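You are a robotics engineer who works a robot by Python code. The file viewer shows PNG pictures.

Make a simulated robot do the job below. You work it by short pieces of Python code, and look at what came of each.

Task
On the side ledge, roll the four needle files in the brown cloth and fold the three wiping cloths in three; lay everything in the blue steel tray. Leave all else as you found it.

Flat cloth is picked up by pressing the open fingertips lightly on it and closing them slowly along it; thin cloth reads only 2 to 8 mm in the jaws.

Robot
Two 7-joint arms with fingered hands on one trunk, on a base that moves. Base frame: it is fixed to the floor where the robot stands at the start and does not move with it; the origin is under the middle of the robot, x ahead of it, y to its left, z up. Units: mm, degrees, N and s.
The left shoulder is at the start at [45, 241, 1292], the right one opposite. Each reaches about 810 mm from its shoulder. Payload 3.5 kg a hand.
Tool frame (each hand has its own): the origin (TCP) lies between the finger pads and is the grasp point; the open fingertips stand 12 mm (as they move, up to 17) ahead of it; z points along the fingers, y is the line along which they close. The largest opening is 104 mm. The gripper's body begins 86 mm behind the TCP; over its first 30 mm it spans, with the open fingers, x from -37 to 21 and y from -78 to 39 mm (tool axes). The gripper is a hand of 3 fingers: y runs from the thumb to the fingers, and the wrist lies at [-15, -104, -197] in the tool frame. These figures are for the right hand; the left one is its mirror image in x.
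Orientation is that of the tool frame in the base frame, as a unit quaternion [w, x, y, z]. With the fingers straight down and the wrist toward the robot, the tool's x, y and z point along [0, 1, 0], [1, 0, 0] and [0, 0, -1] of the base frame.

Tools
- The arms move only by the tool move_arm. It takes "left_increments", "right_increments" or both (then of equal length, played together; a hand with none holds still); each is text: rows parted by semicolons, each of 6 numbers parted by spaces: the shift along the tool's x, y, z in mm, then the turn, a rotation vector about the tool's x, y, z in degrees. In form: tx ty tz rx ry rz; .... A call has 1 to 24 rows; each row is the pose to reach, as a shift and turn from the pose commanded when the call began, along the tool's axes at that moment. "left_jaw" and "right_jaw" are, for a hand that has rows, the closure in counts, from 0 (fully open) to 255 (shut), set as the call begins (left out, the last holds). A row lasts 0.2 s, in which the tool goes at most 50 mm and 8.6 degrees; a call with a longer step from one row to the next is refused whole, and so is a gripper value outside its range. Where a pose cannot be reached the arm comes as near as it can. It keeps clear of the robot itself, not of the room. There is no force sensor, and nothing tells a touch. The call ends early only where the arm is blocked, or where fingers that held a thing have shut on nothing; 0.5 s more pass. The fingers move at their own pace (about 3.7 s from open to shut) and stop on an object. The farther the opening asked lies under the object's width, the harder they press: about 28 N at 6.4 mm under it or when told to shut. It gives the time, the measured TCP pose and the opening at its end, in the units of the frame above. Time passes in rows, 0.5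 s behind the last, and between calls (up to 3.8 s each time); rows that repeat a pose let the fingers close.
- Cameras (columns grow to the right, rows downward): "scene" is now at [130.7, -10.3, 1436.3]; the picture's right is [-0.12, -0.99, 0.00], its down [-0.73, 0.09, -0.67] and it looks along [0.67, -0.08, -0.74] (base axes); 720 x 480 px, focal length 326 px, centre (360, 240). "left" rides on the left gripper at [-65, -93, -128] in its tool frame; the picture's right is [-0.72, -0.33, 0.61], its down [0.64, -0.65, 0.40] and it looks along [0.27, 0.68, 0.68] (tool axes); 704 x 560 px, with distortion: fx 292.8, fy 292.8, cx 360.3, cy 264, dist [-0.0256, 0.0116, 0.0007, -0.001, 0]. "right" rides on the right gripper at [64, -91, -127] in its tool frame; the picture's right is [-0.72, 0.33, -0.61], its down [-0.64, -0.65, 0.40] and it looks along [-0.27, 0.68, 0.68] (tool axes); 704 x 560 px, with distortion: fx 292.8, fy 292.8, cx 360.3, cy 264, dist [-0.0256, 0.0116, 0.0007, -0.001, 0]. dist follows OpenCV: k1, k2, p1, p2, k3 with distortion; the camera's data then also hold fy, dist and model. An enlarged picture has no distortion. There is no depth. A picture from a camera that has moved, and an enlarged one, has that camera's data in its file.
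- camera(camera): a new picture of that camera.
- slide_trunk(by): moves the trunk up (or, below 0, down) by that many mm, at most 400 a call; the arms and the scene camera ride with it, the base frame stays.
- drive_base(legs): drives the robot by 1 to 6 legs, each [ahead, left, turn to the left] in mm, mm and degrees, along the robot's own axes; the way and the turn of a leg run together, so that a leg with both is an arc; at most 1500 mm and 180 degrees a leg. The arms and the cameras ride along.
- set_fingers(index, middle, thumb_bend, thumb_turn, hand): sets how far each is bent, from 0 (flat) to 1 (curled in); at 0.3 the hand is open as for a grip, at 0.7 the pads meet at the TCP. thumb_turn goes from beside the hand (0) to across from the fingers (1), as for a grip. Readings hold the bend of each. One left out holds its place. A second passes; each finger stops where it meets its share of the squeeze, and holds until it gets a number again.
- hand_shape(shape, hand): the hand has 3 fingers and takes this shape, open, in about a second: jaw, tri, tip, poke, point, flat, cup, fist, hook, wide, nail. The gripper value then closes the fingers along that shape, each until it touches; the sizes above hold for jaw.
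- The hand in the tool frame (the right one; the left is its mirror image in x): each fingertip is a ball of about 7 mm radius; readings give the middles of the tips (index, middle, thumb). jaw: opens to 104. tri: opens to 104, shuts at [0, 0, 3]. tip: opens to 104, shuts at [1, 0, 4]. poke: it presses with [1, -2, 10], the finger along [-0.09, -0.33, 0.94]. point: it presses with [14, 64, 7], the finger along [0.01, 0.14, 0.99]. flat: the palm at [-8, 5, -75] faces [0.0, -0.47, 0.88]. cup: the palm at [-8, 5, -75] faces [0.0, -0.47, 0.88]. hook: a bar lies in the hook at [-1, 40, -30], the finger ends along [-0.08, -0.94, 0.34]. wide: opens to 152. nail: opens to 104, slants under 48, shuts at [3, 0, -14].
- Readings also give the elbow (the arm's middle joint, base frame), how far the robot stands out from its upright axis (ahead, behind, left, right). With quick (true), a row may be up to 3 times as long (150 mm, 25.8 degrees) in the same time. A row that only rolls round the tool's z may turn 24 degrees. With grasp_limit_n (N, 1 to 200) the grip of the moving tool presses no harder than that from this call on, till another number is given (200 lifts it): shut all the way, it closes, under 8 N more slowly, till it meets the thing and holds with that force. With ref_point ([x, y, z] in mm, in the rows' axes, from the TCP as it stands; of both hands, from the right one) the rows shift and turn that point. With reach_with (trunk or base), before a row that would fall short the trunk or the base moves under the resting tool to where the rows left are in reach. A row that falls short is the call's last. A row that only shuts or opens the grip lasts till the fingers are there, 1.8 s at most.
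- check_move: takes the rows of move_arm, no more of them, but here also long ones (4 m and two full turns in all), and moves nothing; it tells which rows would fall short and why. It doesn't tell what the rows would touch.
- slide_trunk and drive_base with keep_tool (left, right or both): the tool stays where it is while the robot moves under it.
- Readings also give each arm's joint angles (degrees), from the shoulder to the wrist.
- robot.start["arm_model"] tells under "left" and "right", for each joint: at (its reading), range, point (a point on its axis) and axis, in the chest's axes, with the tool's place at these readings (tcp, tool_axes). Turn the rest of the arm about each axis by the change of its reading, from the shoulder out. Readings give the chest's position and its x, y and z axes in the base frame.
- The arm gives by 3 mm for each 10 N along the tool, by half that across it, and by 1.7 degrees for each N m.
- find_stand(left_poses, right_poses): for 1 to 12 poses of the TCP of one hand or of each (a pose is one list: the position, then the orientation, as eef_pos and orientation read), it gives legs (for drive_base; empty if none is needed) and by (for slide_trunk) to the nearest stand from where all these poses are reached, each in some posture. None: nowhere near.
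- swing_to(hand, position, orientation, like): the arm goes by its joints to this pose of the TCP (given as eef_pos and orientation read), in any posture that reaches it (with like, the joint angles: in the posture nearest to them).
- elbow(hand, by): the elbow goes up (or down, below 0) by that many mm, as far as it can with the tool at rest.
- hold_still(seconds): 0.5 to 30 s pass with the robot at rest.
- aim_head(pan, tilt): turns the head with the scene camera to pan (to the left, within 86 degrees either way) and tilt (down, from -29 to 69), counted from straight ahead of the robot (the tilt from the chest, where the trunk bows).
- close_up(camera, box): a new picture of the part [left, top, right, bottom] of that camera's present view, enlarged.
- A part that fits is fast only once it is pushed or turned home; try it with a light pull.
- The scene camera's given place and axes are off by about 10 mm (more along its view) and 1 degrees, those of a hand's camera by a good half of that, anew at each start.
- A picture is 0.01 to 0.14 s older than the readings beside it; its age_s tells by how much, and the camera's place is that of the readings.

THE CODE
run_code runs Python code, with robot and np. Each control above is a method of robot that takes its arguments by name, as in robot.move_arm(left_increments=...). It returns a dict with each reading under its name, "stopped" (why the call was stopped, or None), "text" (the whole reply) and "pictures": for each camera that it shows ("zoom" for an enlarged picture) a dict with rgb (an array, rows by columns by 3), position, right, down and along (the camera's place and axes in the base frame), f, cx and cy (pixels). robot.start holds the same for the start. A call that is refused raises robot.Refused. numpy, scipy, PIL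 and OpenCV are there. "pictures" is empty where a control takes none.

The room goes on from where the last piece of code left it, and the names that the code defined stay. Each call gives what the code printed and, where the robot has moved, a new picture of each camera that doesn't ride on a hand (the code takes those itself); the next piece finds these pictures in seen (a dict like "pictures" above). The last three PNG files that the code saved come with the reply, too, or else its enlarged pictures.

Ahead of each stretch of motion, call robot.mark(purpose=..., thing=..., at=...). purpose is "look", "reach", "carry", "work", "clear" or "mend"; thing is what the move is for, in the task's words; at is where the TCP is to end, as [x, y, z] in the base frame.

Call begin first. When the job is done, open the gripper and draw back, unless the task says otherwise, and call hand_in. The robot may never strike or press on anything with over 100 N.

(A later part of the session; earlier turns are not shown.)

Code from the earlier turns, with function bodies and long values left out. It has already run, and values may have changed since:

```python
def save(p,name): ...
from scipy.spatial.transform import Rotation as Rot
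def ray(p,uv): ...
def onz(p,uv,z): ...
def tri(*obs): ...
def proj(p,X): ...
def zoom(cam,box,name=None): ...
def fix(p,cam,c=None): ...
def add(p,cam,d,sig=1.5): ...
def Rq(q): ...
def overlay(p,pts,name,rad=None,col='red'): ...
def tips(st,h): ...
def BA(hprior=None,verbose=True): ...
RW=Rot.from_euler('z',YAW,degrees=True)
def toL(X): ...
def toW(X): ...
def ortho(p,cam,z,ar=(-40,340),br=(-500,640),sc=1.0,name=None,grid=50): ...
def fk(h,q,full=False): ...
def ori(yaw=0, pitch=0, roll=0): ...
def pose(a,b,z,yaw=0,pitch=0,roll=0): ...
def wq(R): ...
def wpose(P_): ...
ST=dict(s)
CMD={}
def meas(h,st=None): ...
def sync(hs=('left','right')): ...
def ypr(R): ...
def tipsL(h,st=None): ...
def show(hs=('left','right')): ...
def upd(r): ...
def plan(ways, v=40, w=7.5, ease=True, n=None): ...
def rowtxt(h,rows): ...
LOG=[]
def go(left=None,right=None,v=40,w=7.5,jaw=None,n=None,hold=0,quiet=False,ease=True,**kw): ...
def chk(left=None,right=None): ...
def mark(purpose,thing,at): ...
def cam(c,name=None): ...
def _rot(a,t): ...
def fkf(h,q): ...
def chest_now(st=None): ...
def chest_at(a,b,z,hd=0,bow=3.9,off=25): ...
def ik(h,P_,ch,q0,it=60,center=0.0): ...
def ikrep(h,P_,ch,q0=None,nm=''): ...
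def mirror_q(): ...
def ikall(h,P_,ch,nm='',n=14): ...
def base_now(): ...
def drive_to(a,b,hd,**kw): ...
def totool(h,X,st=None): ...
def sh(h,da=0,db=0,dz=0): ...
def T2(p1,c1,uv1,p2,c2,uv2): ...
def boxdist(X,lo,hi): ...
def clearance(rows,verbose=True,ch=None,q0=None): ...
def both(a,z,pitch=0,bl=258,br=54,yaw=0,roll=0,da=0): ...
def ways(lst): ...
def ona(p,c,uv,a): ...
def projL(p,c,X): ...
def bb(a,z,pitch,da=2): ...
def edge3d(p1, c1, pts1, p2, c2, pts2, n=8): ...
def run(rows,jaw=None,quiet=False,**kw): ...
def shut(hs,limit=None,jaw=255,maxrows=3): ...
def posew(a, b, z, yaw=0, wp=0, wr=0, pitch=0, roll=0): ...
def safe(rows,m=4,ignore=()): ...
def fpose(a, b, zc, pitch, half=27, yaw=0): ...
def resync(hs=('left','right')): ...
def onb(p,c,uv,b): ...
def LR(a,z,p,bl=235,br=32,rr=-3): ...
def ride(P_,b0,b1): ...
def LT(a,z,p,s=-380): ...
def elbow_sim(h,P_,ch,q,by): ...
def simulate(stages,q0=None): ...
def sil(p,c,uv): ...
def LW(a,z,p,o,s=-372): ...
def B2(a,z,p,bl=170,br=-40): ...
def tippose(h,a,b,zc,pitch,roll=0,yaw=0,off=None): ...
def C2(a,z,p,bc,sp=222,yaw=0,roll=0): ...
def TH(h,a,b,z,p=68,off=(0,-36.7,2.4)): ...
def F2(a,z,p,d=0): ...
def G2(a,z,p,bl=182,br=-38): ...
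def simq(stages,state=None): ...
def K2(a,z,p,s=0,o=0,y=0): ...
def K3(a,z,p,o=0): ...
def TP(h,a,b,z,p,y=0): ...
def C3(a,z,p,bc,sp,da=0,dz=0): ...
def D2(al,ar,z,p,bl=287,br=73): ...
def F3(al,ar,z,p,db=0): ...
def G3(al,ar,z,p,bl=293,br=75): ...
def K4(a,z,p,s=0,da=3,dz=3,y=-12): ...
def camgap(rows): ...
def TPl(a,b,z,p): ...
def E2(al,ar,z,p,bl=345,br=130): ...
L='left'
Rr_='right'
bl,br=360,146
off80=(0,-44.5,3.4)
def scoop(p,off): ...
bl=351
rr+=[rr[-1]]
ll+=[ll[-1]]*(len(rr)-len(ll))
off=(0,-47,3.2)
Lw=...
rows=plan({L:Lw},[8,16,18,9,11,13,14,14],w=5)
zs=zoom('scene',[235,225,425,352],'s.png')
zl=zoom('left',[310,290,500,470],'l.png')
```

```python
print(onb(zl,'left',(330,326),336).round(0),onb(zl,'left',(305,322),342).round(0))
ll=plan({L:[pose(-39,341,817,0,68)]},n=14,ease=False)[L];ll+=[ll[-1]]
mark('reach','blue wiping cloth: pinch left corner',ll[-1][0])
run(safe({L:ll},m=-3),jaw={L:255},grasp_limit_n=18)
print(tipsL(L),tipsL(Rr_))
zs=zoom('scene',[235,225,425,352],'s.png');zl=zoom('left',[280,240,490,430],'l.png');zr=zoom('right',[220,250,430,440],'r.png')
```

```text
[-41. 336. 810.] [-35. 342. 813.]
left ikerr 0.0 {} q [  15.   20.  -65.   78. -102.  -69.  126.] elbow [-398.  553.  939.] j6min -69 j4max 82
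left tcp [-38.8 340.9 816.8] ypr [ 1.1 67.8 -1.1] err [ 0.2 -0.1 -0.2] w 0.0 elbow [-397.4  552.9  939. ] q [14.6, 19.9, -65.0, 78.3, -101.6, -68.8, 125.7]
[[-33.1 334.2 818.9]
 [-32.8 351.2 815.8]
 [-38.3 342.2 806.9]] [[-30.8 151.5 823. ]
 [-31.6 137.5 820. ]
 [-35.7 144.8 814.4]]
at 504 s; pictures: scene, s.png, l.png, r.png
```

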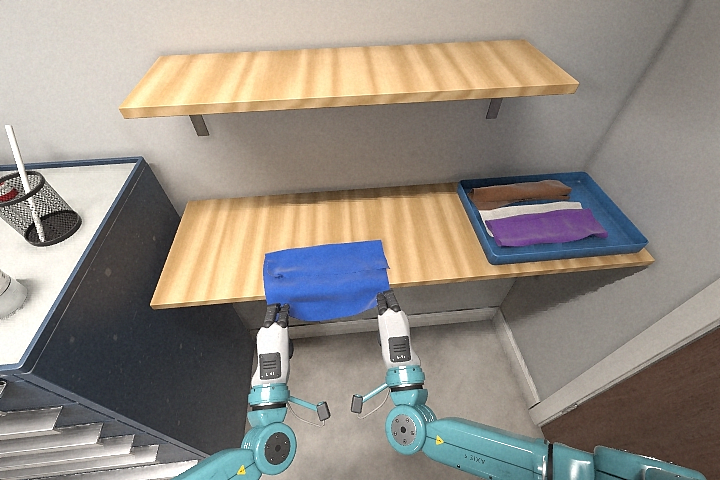

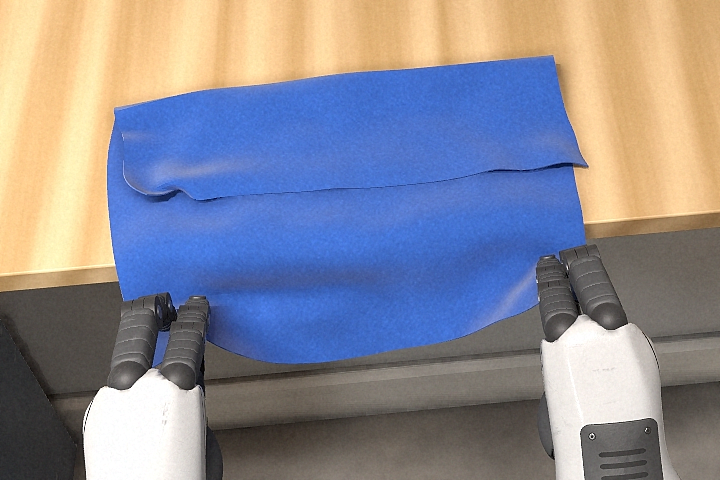

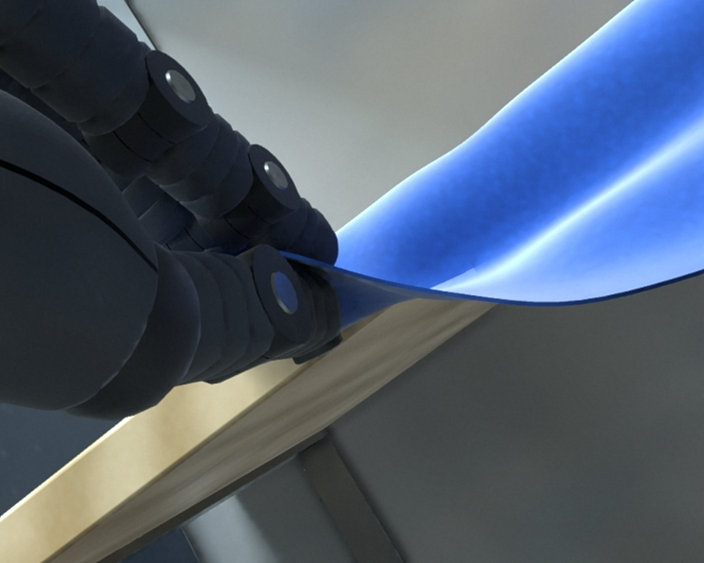

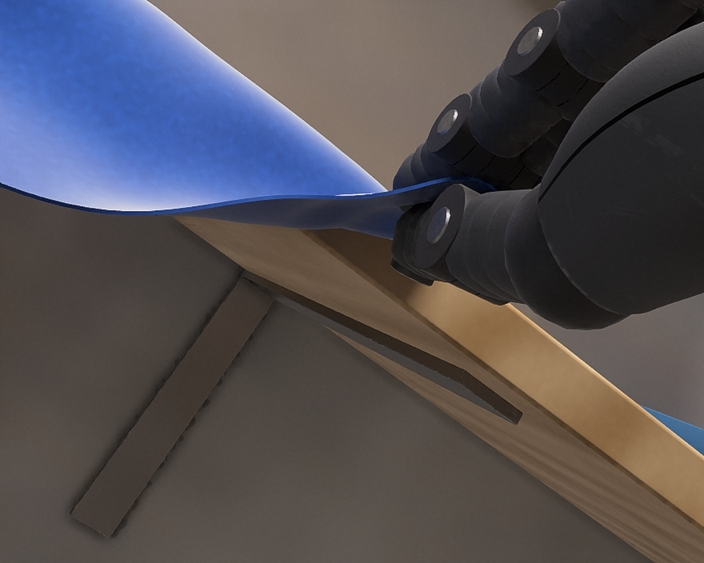

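```python
eL=edge3d(zl,'left',[(360,275),(420,290),(500,303),(600,297),(690,273)],zs,'scene',[(205,340),(230,352),(260,361),(300,363),(360,358),(420,346),(470,333),(500,318),(540,306)]);print(eL.round(0))
eR=edge3d(zr,'right',[(370,196),(300,197),(200,208),(100,212),(10,190)],zs,'scene',[(205,340),(230,352),(260,361),(300,363),(360,358),(420,346),(470,333),(500,318),(540,306)]);print(eR.round(0))
print(onb(zl,'left',(285,253),340).round(0),onb(zr,'right',(455,180),148).round(0))
P=np.r_[eL[:,:3],eR[::-1,:3]];print(np.linalg.norm(np.diff(P,axis=0),axis=1).sum(),P[0,1]-P[-1,1])
ortho(zs,'scene',824,(-70,140),(100,400),3.0,'o.png',grid=20);
```

```text
[[-49. 324. 805.   0.]
 [-49. 317. 798.   0.]
 [-49. 307. 789.   0.]
 [-48. 295. 782.   0.]
 [-47. 283. 778.   0.]]
[[-47. 166. 812.   0.]
 [-46. 177. 804.   0.]
 [-45. 190. 792.   0.]
 [-43. 202. 783.   0.]
 [-42. 215. 778.   0.]]
[-33. 340. 820.] [-34. 148. 828.]
178.71310988771646 157.8103334486562
at 504 s; pictures: o.png
```

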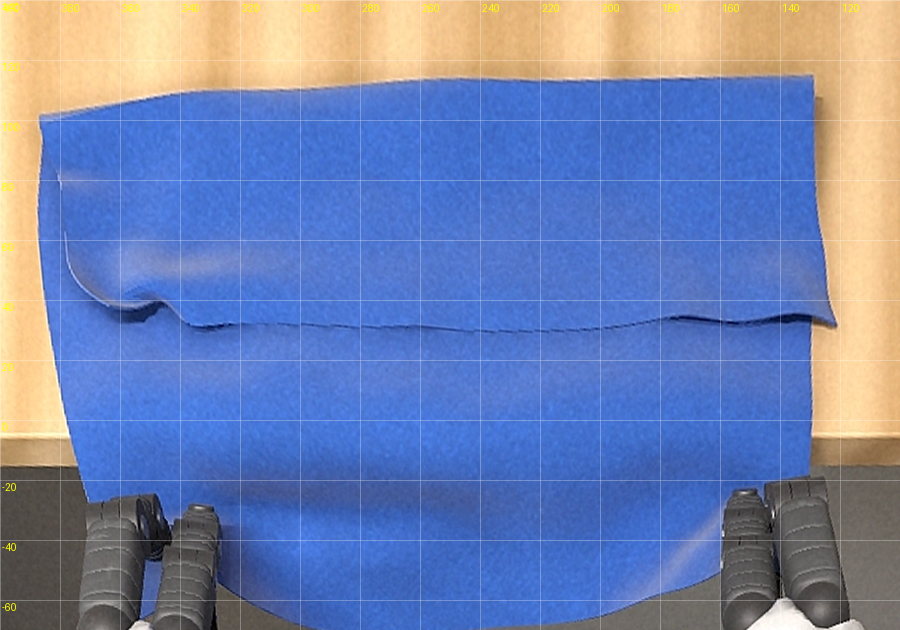

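```python
Lw=[pose(-50,352,826,0,66),pose(-101,358,831,0,60)];Rw=[pose(-46,144,829,0,66),pose(-96,143,831,0,60)]
rows=plan({L:Lw,Rr_:Rw},[10,14]);print(len(rows[L]),camgap(rows))
mark('work','blue wiping cloth: draw it forward for the second fold',Rw[-1][0])
run(safe(rows))
zs=zoom('scene',[235,235,425,362],'s.png');ortho(zs,'scene',824,(-120,100),(100,400),3.0,'o.png',grid=20);zl=zoom('left',[280,200,540,430],'l.png')
```

```text
7 71.02327730809122
left ikerr 0.0 {} q [  5.  29. -64.  99. -95. -67. 113.] elbow [-447.  599.  950.] j6min -68 j4max 99
right ikerr 0.0 {} q [  9.  25. -69.  97. -92. -71. 110.] elbow [-422. -111.  943.] j6min -72 j4max 97
left tcp [-101.1  357.6  831. ] ypr [-0.  59.9 -0.2] err [-0.1 -0.4 -0. ] w 0.0 elbow [-447.6  599.4  950. ] q [4.6, 29.3, -63.5, 99.4, -94.5, -66.1, 112.8]
right tcp [-96.6 143.  831.2] ypr [-0.2 59.9  0. ] err [-0.6  0.   0.2] w 0.0 elbow [-423.5 -110.1  942. ] q [8.4, 25.1, -68.4, 96.7, -92.0, -70.8, 109.5]
at 507 s; pictures: scene, s.png, o.png, l.png
```

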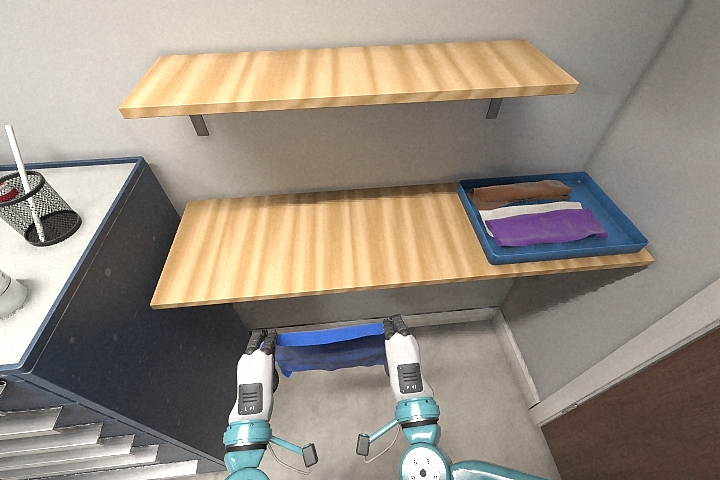

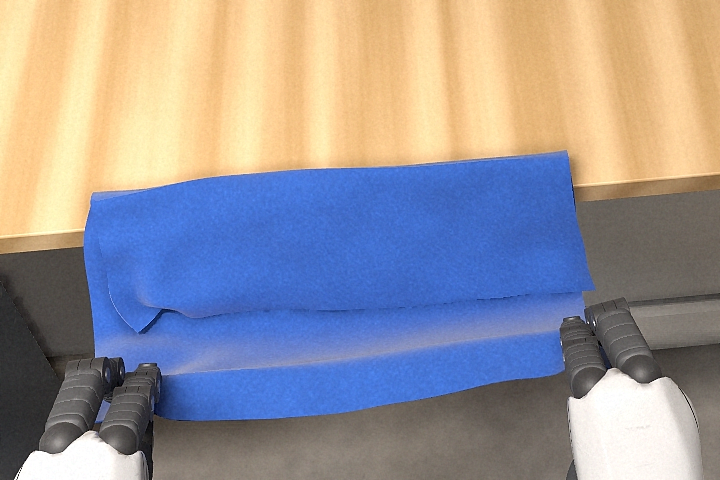

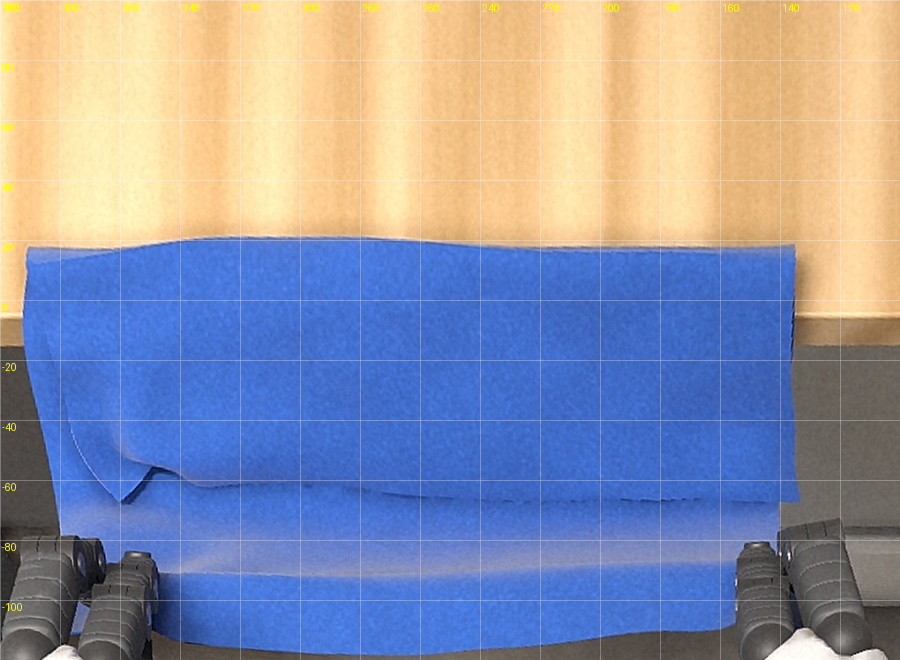

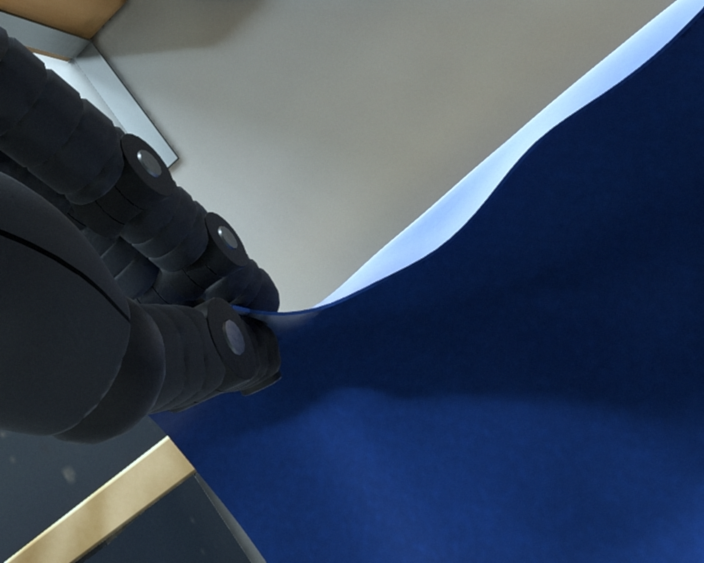

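```python
zs=zoom('scene',[235,285,435,418],'s.png');pl=cam('left','l.png');pr=cam('right','r.png')
```

```text
at 510 s; pictures: s.png, l.png, r.png
```

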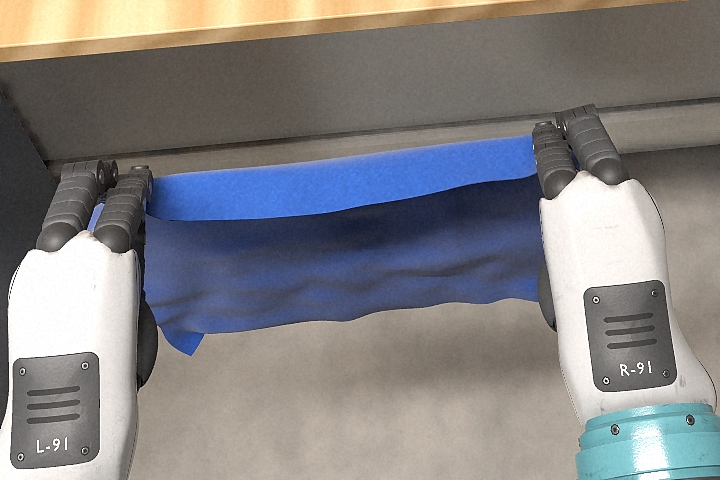

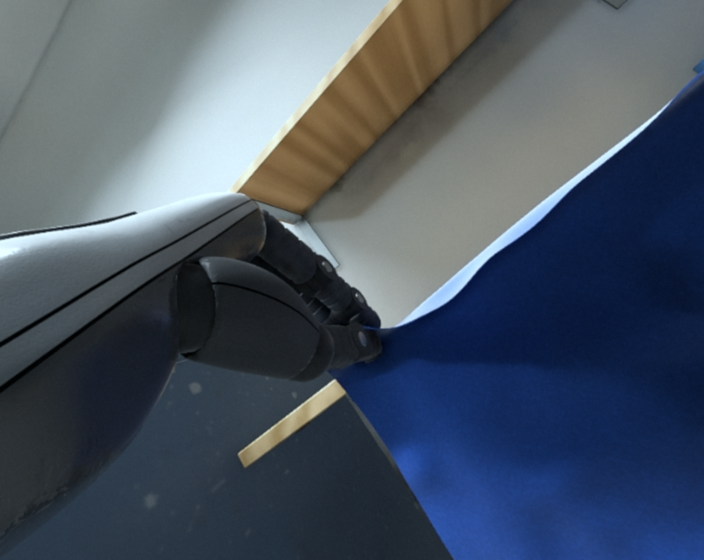

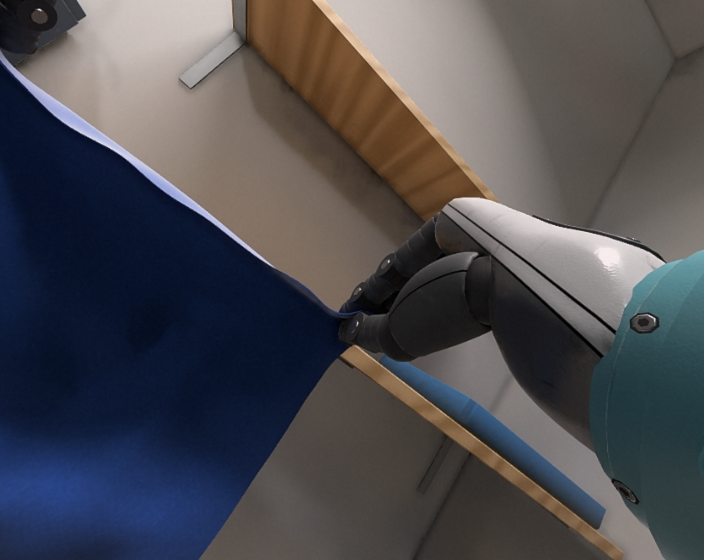

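```python
print(len(LOG));print(LOG[-1][:1500])
for a_ in(-70,-85,-100): print(a_,[ona(zs,'scene',uv,a_).round(0) for uv in[(193,355),(205,333),(300,322),(400,308),(530,299)]])
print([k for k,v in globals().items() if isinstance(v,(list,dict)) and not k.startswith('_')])
```

```text
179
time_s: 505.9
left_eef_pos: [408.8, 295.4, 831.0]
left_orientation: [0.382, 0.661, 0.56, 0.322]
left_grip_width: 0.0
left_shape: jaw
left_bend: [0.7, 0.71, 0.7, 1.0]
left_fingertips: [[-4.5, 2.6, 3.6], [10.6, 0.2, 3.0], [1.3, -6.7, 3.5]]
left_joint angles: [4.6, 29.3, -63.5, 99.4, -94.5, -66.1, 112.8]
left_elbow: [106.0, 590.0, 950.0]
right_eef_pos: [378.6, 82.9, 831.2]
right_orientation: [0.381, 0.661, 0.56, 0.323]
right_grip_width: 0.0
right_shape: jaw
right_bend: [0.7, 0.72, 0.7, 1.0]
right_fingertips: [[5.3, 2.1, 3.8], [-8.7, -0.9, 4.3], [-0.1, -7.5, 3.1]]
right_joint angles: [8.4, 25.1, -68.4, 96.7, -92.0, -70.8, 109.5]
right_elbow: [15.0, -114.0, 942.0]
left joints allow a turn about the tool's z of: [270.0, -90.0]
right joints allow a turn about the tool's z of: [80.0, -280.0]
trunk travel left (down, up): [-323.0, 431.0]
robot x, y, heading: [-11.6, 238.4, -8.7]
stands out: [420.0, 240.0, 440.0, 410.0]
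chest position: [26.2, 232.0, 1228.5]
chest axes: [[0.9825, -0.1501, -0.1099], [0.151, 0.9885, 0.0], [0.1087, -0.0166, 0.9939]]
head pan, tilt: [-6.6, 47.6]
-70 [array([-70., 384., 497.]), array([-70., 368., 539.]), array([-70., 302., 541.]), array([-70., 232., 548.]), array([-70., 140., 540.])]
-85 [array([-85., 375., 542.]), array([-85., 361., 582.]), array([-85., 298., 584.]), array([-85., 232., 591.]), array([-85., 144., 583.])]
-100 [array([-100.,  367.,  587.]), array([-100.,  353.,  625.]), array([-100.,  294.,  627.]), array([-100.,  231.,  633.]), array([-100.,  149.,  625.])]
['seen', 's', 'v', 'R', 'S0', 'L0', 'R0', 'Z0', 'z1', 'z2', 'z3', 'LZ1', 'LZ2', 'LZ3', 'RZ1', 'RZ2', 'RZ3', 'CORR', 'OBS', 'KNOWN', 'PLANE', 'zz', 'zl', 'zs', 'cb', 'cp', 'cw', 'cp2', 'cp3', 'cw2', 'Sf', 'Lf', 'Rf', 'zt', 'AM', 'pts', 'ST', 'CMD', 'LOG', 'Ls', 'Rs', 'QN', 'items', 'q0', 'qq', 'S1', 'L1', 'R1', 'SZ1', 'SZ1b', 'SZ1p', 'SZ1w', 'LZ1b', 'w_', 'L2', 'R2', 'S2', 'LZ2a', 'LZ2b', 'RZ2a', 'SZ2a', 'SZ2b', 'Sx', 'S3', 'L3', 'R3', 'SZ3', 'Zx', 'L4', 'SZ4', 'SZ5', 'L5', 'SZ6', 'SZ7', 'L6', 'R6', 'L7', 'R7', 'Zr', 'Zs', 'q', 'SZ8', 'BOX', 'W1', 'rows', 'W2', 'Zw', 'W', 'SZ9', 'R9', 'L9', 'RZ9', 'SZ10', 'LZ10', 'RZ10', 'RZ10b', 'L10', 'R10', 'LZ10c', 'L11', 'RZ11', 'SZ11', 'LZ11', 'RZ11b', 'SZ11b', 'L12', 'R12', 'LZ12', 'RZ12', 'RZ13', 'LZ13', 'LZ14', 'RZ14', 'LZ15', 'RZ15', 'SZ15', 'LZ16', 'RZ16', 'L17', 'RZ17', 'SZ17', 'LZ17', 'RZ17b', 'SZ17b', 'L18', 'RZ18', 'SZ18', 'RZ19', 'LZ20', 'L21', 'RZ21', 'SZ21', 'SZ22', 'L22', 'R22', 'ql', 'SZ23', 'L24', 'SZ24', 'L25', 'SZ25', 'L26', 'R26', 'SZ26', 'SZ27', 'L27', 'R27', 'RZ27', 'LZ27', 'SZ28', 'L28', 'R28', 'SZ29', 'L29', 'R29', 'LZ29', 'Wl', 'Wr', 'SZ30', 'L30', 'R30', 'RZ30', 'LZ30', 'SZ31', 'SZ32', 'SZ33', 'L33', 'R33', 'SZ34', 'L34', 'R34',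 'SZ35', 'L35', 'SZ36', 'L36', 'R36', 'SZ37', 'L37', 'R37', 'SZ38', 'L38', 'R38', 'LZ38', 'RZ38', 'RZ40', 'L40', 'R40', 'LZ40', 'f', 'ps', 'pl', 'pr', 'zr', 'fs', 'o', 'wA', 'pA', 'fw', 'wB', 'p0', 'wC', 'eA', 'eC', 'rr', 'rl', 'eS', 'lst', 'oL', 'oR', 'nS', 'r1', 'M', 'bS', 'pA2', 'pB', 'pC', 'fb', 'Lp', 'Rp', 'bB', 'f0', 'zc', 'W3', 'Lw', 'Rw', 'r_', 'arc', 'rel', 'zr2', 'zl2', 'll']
at 510 s; pictures: none, as the robot has not moved
```

```python
import re,ast
def parse(t):
    d={}
    for ln in t.split('\n'):
        if ': ' in ln:
            k,v=ln.split(': ',1)
            try: d[k]=ast.literal_eval(v)
            except: pass
    return d
for i in range(len(LOG)-62,len(LOG)):
    d=parse(LOG[i])
    if 'left_eef_pos' not in d: continue
    s=''
    for h in('left','right'):
        q=d[h+'_orientation'];R_=RW.inv()*Rot.from_quat([q[1],q[2],q[3],q[0]])
        s+=' %s p%4.0f w%5.1f |'%(toL(d[h+'_eef_pos']).round(0),ypr(R_)[1],d[h+'_grip_width'])
    print(i,d['time_s'],s)
```

```text
117 302.0  [ 76. 189. 841.] p  50 w  0.0 | [ 75. -33. 841.] p  50 w  0.0 |
118 303.1  [ 62. 190. 841.] p  50 w  0.0 | [ 74. -32. 841.] p  50 w  0.0 |
119 306.1  [-56. 181. 816.] p  68 w 40.3 | [-47. -38. 816.] p  68 w 40.3 |
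120 308.5  [  9. 180. 796.] p  68 w 56.6 | [  2. -38. 796.] p  68 w 57.1 |
121 311.4  [-22. 180. 843.] p  68 w 56.6 | [ -9. -38. 846.] p  68 w 56.8 |
122 314.2  [-32. 180. 823.] p  68 w  0.0 | [-19. -38. 824.] p  68 w  0.0 |
123 318.8  [ 26. 182. 851.] p -26 w  0.0 | [ 26. -38. 850.] p -26 w  0.0 |
124 319.8  [ 32. 181. 846.] p -28 w  0.0 | [ 32. -38. 846.] p -28 w  0.0 |
125 324.9  [-56. 168. 816.] p  68 w 40.3 | [-56. -21. 816.] p  68 w 39.8 |
126 326.5  [ -1. 160. 826.] p  55 w 40.3 | [ -2. -30. 818.] p  55 w 39.8 |
127 328.8  [ -9. 161. 834.] p  55 w  0.0 | [-12. -30. 827.] p  55 w  0.0 |
128 331.6  [ 15. 160. 945.] p  52 w  0.0 | [ 15. -30. 945.] p  52 w  0.0 |
129 340.6  [ 160. -153.  906.] p  34 w  0.0 | [ 160. -342.  906.] p  34 w  0.0 |
130 347.7  [ 131. -153.  842.] p  14 w  0.0 | [ 132. -341.  842.] p  14 w  0.0 |
131 348.9  [ 126. -153.  843.] p  28 w  0.0 | [ 126. -341.  844.] p  28 w  0.0 |
132 351.8  [ 100. -138.  915.] p  24 w 42.6 | [  99. -329.  915.] p  24 w 43.1 |
133 356.7  [  72.  262. 1196.] p  40 w 56.0 | [ 118.   78. 1212.] p   0 w 55.4 |
134 358.6  [ 109.  242. 1146.] p  40 w 56.6 | [ 144.   97. 1173.] p  -2 w 57.4 |
135 362.2  [  87.  243. 1140.] p  55 w 58.0 | [  87.   59. 1140.] p  55 w 58.2 |
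136 365.2  [  97.  235. 1165.] p  55 w 36.4 | [  99.   59. 1166.] p  55 w  0.0 |
137 369.3  [  96.  235. 1167.] p  55 w  0.0 | [  98.   60. 1167.] p  55 w  0.0 |
138 371.6  [  38.  238. 1235.] p  42 w  0.0 | [  38.   42. 1235.] p  42 w  0.0 |
139 376.1  [ -26.  284. 1100.] p  22 w  0.0 | [ -26.   76. 1099.] p  22 w  0.0 |
140 382.0  [170. 287. 884.] p  18 w  0.0 | [180.  74. 887.] p  18 w  0.0 |
141 385.4  [ 82. 287. 838.] p  20 w  0.0 | [ 71.  73. 839.] p  20 w  0.0 |
142 386.3  [ 75. 287. 839.] p  20 w  0.0 | [ 66.  73. 838.] p  20 w  0.0 |
143 390.3  [-46. 294. 808.] p  68 w 52.6 | [-46.  78. 808.] p  68 w 52.4 |
144 394.1  [-14. 295. 842.] p  68 w 52.6 | [-27.  77. 846.] p  68 w 65.0 |
145 397.2  [-22. 294. 824.] p  68 w  0.0 | [-34.  78. 822.] p  68 w  0.0 |
146 401.8  [ 24. 293. 848.] p -27 w  0.0 | [ 31.  76. 848.] p -27 w  0.0 |
147 404.0  [ 32. 293. 845.] p -28 w  0.0 | [ 38.  75. 845.] p -28 w  0.0 |
148 409.1  [-55. 279. 816.] p  62 w 38.1 | [-54.  89. 816.] p  62 w 40.3 |
149 410.6  [ -3. 284. 816.] p  55 w 38.1 | [  1.  93. 825.] p  55 w 40.3 |
150 412.9  [-12. 283. 829.] p  55 w  0.0 | [ -6.  93. 835.] p  55 w  0.0 |
151 415.6  [ 15. 284. 945.] p  52 w  0.0 | [ 15.  94. 949.] p  52 w  0.0 |
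152 422.1  [ 150. -150.  913.] p  34 w  0.0 | [ 144. -339.  918.] p  34 w  0.0 |
153 424.8  [  95. -150.  848.] p  30 w  0.0 | [  89. -339.  847.] p  30 w  0.0 |
154 427.3  [  78. -128.  918.] p  24 w 44.5 | [  71. -318.  918.] p  24 w 42.6 |
155 432.8  [ 118.  454. 1163.] p  35 w 55.4 | [ 114.  314. 1163.] p  35 w 56.0 |
156 433.8  [ 117.  454. 1149.] p  35 w 56.0 | [ 112.  312. 1150.] p  35 w 57.1 |
157 435.7  [  83.  466. 1140.] p  55 w 56.8 | [  84.  268. 1140.] p  55 w 58.2 |
158 437.1  [  83.  462. 1144.] p  55 w 56.6 | [  84.  271. 1144.] p  55 w 57.7 |
159 440.0  [  96.  460. 1167.] p  55 w  0.0 | [  97.  271. 1168.] p  55 w  0.0 |
160 443.2  [  57.  462. 1172.] p  55 w 51.0 | [  97.  271. 1168.] p  56 w  0.0 |
161 445.5  [ 106.  470. 1185.] p  68 w 51.0 | [  97.  271. 1168.] p  56 w  0.0 |
162 447.5  [  89.  470. 1139.] p  62 w 52.4 | [  97.  271. 1168.] p  56 w  0.0 |
163 449.8  [  89.  470. 1139.] p  62 w 52.6 | [  97.  271. 1168.] p  56 w  0.0 |
164 454.6  [  89.  467. 1189.] p  68 w 65.5 | [  97.  271. 1168.] p  56 w  0.0 |
165 457.8  [  78.  467. 1163.] p  68 w  0.0 | [  97.  271. 1168.] p  56 w  0.0 |
166 460.9  [  36.  441. 1244.] p  46 w  0.0 | [  36.  238. 1245.] p  46 w  0.0 |
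167 469.5  [ -26.  341. 1100.] p  22 w  0.0 | [ -25.  128. 1099.] p  22 w  0.0 |
168 476.3  [151. 342. 880.] p  17 w  0.0 | [151. 127. 880.] p  17 w  0.0 |
169 478.4  [168. 342. 881.] p  18 w  0.0 | [176. 127. 882.] p  18 w  0.0 |
170 481.1  [ 96. 345. 839.] p  20 w  0.0 | [ 90. 130. 839.] p  20 w  0.0 |
171 484.7  [-45. 354. 806.] p  68 w 58.0 | [-45. 138. 807.] p  68 w 57.1 |
172 488.4  [-44. 354. 805.] p  68 w 58.0 | [-45. 138. 806.] p  68 w 57.1 |
173 489.5  [-28. 360. 801.] p  68 w 91.8 | [-26. 146. 811.] p  68 w 89.6 |
174 493.9  [-38. 360. 849.] p  70 w 73.4 | [-27. 146. 851.] p  70 w 70.8 |
175 497.4  [-41. 351. 793.] p  79 w 73.4 | [-35. 146. 822.] p  68 w  0.0 |
176 500.3  [-31. 341. 847.] p  71 w 79.0 | [-35. 146. 822.] p  68 w  0.0 |
177 503.8  [-39. 341. 817.] p  68 w  0.0 | [-35. 146. 822.] p  68 w  0.0 |
178 505.9  [-101.  358.  831.] p  60 w  0.0 | [-97. 143. 831.] p  60 w  0.0 |
at 510 s; pictures: none, as the robot has not moved
```

```python
bc=250.5;sp=215
drape=ways([C2(a,z,p,bc,sp) for a,z,p in[(-70,915,52),(-25,992,42),(45,984,32),(110,940,24),(148,896,20),(166,882,18)]])
rows=plan(drape,[28,26,22,22,18,12]);print(len(rows[L]),camgap(rows));clearance(rows)
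print(simq([('go',drape,22)])[0])
print(robot.check_move(left_increments=rowtxt(L,rows[L]),right_increments=rowtxt(Rr_,rows[Rr_]))['text'])
for r in rows[L]: print(r[0].round(0),round(float(np.hypot(r[0][0]+4,r[0][2]-826))),end=';')
```

```text
20 86.01728077746844
left ikerr 0.0 {} q [ 49.  12. -43.  71.   0. -54.  44.] elbow [-233.  518. 1021.] j6min -74 j4max 133
right ikerr 0.0 {} q [ 49.   8. -43.  70.  -4. -56.  46.] elbow [-226.  -27. 1019.] j6min -77 j4max 131
{'err': 0, 'side': 265, 'tray': 215, 'shelf': 85, 'cab': 53, 'j2': 8, 'j4': 70, 'j6r': -56}
every row is in reach
left fingertips at the last pose, as now bent (base frame): [[675.0, 246.0, 879.0], [675.0, 262.0, 878.0], [667.0, 254.0, 876.0]]
right fingertips at the last pose, as now bent (base frame): [[641.0, 45.0, 879.0], [636.0, 32.0, 878.0], [631.0, 42.0, 877.0]]
[-97. 358. 846.] 95;[-88. 358. 872.] 96;[-78. 358. 897.] 103;[-67. 358. 922.] 115;[-56. 358. 950.] 134;[-43. 358. 977.] 156;[-29. 358. 991.] 167;[-11. 358. 991.] 166;[ 11. 358. 989.] 164;[ 34. 358. 986.] 165;[ 54. 358. 981.] 166;[ 73. 358. 971.] 164;[ 91. 358. 957.] 162;[107. 358. 942.] 161;[121. 358. 929.] 162;[132. 358. 914.] 162;[143. 358. 901.] 165;[153. 358. 892.] 170;[162. 358. 884.] 176;[166. 358. 882.] 179;
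at 510 s; pictures: scene
```

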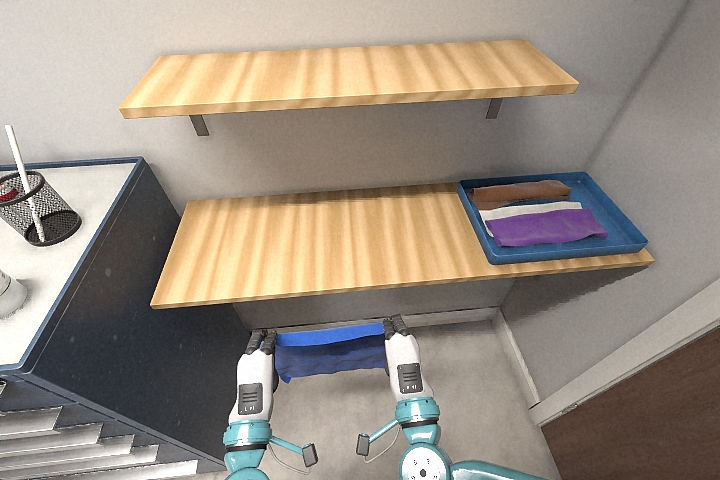

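```python
rows=plan(drape,[26,22,18,18,15,10]);print(len(rows[L]))
mark('mend','blue wiping cloth: drape it over the ledge again',drape[Rr_][-1][0])
run(safe(rows))
zs=zoom('scene',[235,205,425,332],'s.png');pl=cam('left','l.png');pr=cam('right','r.png')
```

```text
23
left ikerr 0.0 {} q [ 49.  12. -43.  71.   0. -54.  44.] elbow [-233.  519. 1021.] j6min -74 j4max 133
right ikerr 0.0 {} q [ 49.   8. -43.  70.  -4. -56.  46.] elbow [-226.  -28. 1019.] j6min -77 j4max 131
left tcp [166.8 357.6 882.3] ypr [-0.1 18.1  0. ] err [ 0.8 -0.4  0.3] w 0.0 elbow [-233.4  516.9 1021. ] q [49.0, 11.4, -42.9, 71.1, 0.1, -53.9, 43.7]
right tcp [166.  143.5 882. ] ypr [-0.  18.1 -0.2] err [ 0.   0.5 -0. ] w 0.0 elbow [-226.4  -26.1 1019. ] q [48.7, 7.8, -42.7, 70.0, -4.2, -56.0, 46.0]
at 516 s; pictures: scene, s.png, l.png, r.png
```

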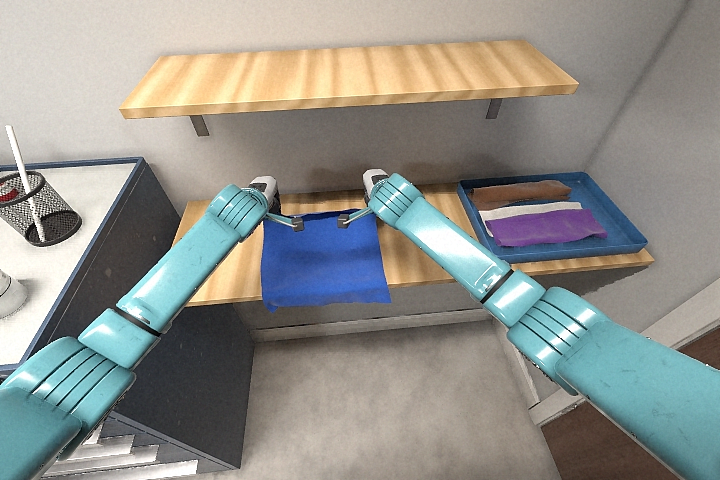

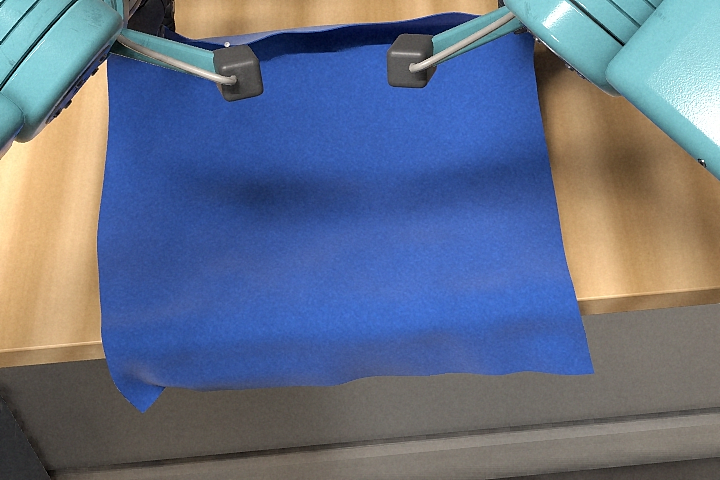

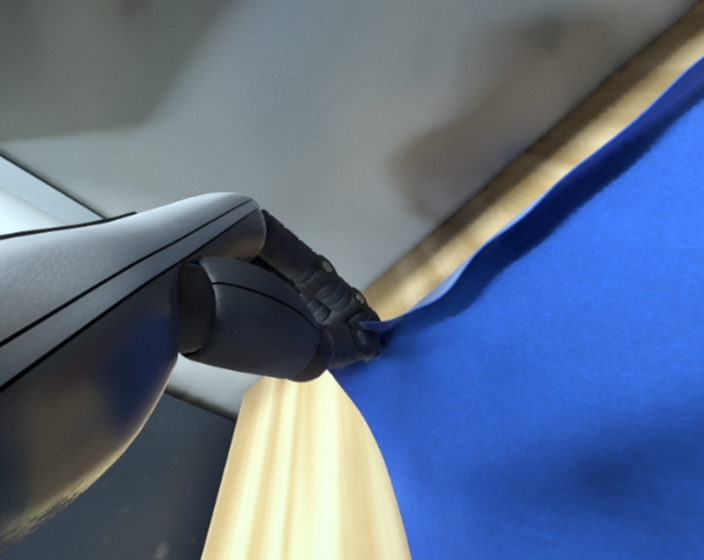

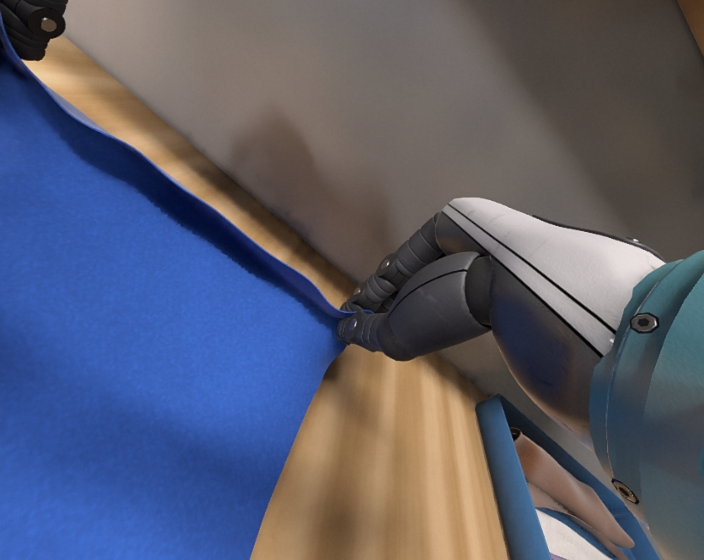

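```python
for a_ in(-10,-18,-26): print(a_,[ona(zs,'scene',uv,a_).round(0) for uv in[(143,413),(165,387),(250,388),(330,385),(420,375),(520,372),(594,374)]])
print(toL(onz(fix(zs,'scene'),(103,343),821)).round(0),toL(onz(fix(zs,'scene'),(578,299),821)).round(0))
z1=zoom('scene',[250,280,400,325],'s.png')
```

```text
-10 [array([-10., 376., 755.]), array([-10., 359., 781.]), array([-10., 314., 771.]), array([-10., 270., 767.]), array([-10., 220., 768.]), array([-10., 163., 762.]), array([-10., 120., 752.])]
-18 [array([-18., 373., 769.]), array([-18., 356., 794.]), array([-18., 312., 785.]), array([-18., 269., 780.]), array([-18., 220., 782.]), array([-18., 164., 776.]), array([-18., 122., 766.])]
-26 [array([-26., 369., 783.]), array([-26., 353., 808.]), array([-26., 310., 799.]), array([-26., 268., 794.]), array([-26., 220., 796.]), array([-26., 165., 790.]), array([-26., 124., 780.])]
[ -4. 384. 821.] [ -3. 132. 821.]
at 516 s; pictures: s.png
```

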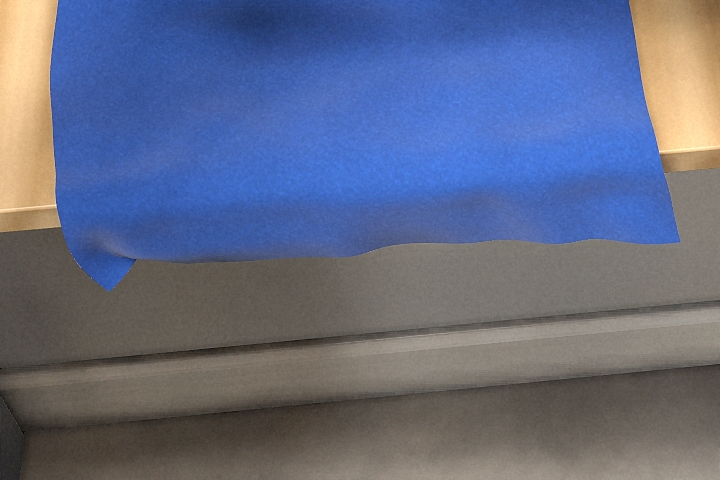

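```python
lay=ways([C2(a,z,p,bc,sp) for a,z,p in[(174,882,18),(150,878,19),(110,862,20),(84,847,21),(71,840,22)]])
rows=plan(lay,[5,14,16,13,8]);print(len(rows[L]))
mark('work','blue wiping cloth: first fold',lay[Rr_][-1][0])
run(safe(rows,m=-5))
zs=zoom('scene',[235,205,425,332],'s.png');pl=cam('left','l.png');pr=cam('right','r.png')
```

```text
12
left ikerr 0.0 {} q [ 30.  19. -44.  94. -14. -57.  53.] elbow [-314.  552.  968.] j6min -58 j4max 94
right ikerr 0.0 {} q [ 31.  15. -45.  92. -18. -59.  55.] elbow [-305.  -62.  965.] j6min -60 j4max 92
left tcp [ 71.1 357.1 839.9] ypr [-0.1 22.1 -0.2] err [ 0.1 -0.9 -0.1] w 0.0 elbow [-313.2  552.5  968. ] q [30.5, 18.6, -44.5, 93.7, -14.2, -56.7, 53.7]
right tcp [ 70.9 142.9 839.9] ypr [-0.1 21.8 -0.1] err [-0.1 -0.1 -0.1] w 0.0 elbow [-303.7  -62.1  965. ] q [30.9, 14.7, -45.6, 92.2, -17.8, -59.7, 55.2]
at 519 s; pictures: scene, s.png, l.png, r.png
```

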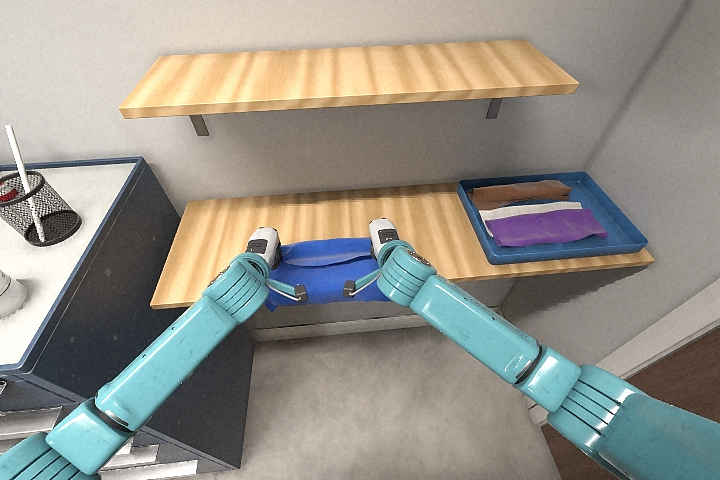

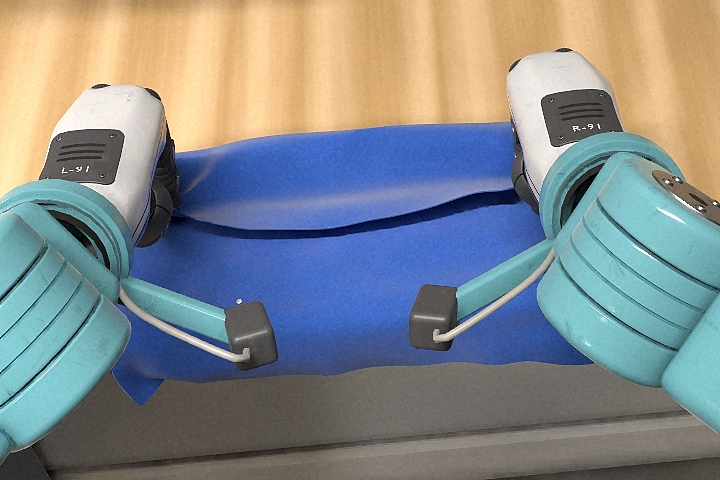

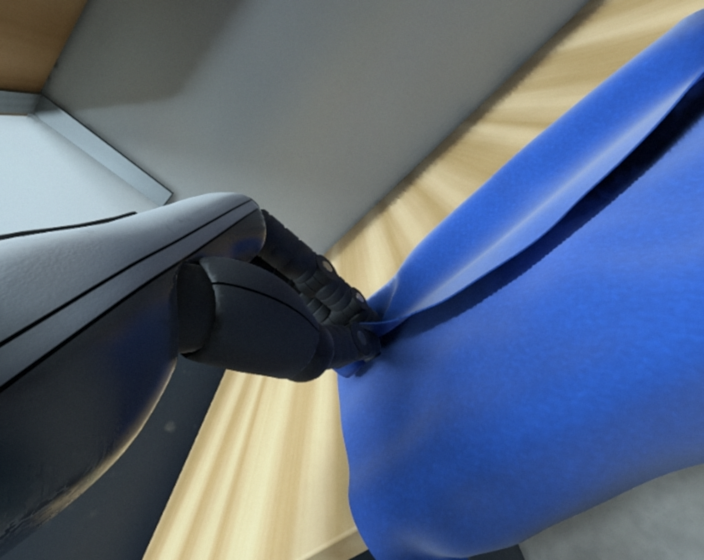

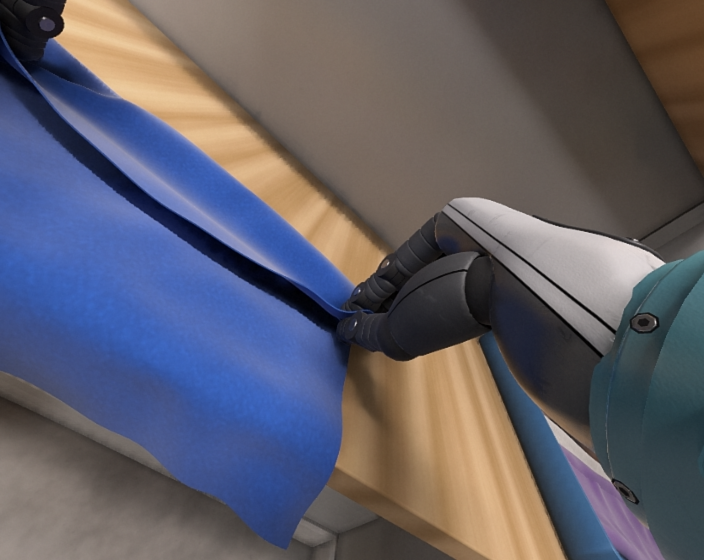

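```python
ortho(zs,'scene',826,(-40,160),(100,400),3.0,'o.png',grid=20);
print('H edge',edge3d(pr,'right',[(60,120),(100,155),(170,210),(230,250),(290,283),(325,305)],zs,'scene',[(172,213),(200,222),(250,230),(310,230),(370,221),(420,210),(480,193),(515,190)]).round(0))
print('F edge',edge3d(pr,'right',[(0,372),(60,405),(120,440),(170,472),(220,500),(286,548)],zs,'scene',[(165,380),(220,381),(260,378),(330,375),(370,366),(430,362),(470,365),(510,360),(560,363),(600,362)]).round(0))
```

```text
H edge [[ 48. 306. 839.   0.]
 [ 45. 286. 839.   0.]
 [ 46. 254. 838.   0.]
 [ 51. 224. 838.   0.]
 [ 55. 192. 841.   0.]
 [ 57. 169. 843.   0.]]
F edge [[ -6. 254. 774.   0.]
 [-10. 231. 782.   0.]
 [-11. 206. 781.   0.]
 [-12. 182. 778.   0.]
 [-12. 156. 775.   0.]
 [-18. 120. 778.   0.]]
at 519 s; pictures: o.png
```

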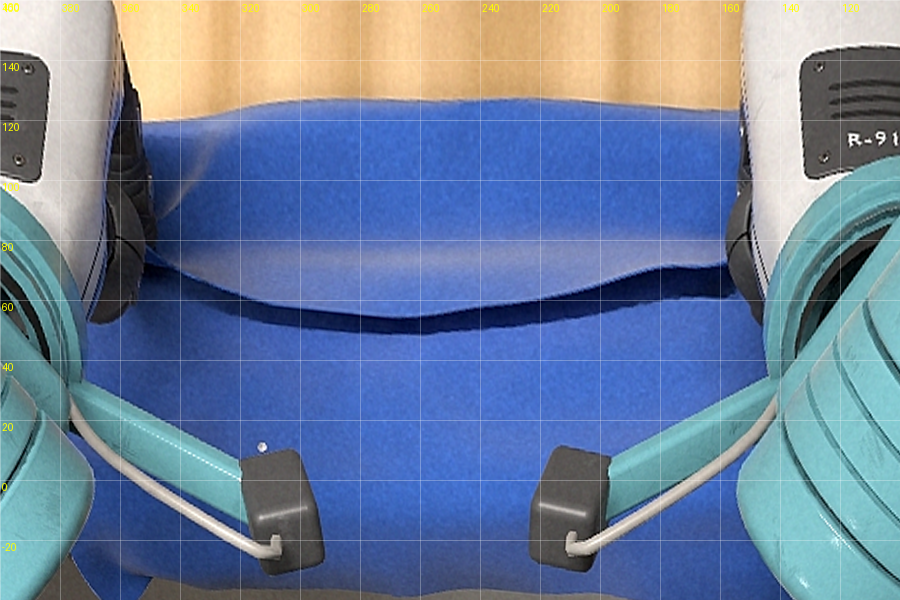

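```python
off=(0,-46.2,3.6)
Lw=[pose(55,358,849,0,23),pose(35,358,865,0,31),pose(-12,357,866,0,50),TH(L,-60,356,805,66,off),TH(L,-60,356,768,76,off)]
Rw=[pose(55,143,849,0,23),pose(35,144,865,0,31),pose(-12,147,866,0,50),TH(Rr_,-56,150,805,66,off),TH(Rr_,-54,151,768,76,off)]
rows=plan({L:Lw,Rr_:Rw},[3.8,12,22,25,22]);print(len(rows[L]),camgap(rows))
for r in rows[L]: print(r[0].round(0),round(ypr(r[1])[1]),end=';')
mark('clear','blue wiping cloth: let go of the first flap',Rw[-1][0])
run(safe(rows,m=-5),jaw={L:65,Rr_:65})
zs=zoom('scene',[235,215,425,342],'s.png');zl=zoom('left',[290,230,540,450],'l.png');zr=zoom('right',[180,220,430,440],'r.png')
```

```text
15 76.38356939950962
[ 71. 358. 840.] 22;[ 69. 358. 841.] 22;[ 66. 358. 843.] 23;[ 62. 358. 845.] 23;[ 58. 358. 847.] 23;[ 52. 358. 851.] 25;[ 44. 358. 861.] 28;[ 33. 358. 865.] 32;[ 16. 358. 866.] 39;[ -4. 357. 866.] 47;[-21. 357. 865.] 54;[-37. 356. 857.] 61;[-46. 356. 845.] 68;[-52. 356. 825.] 73;[-52. 356. 814.] 76;left ikerr 0.0 {} q [   9.   16.  -55.   69. -120.  -72.  138.] elbow [-421.  533.  931.] j6min -72 j4max 107
right ikerr 0.0 {} q [  13.   11.  -61.   65. -116.  -75.  134.] elbow [-398.  -41.  929.] j6min -75 j4max 105
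left tcp [-52.  355.9 813.4] ypr [ 0.8 76.1 -1. ] err [ 0.3 -0.1 -0.3] w 77.0 elbow [-414.9  535.8  932. ] q [10.4, 16.3, -57.9, 68.5, -118.2, -73.2, 137.6]
right tcp [-46.  151.3 813.5] ypr [ 0.  76.1  0.2] err [ 0.3  0.3 -0.2] w 75.0 elbow [-391.8  -44.1  931. ] q [14.3, 12.1, -63.7, 64.4, -113.6, -76.9, 133.8]
at 522 s; pictures: scene, s.png, l.png, r.png
```

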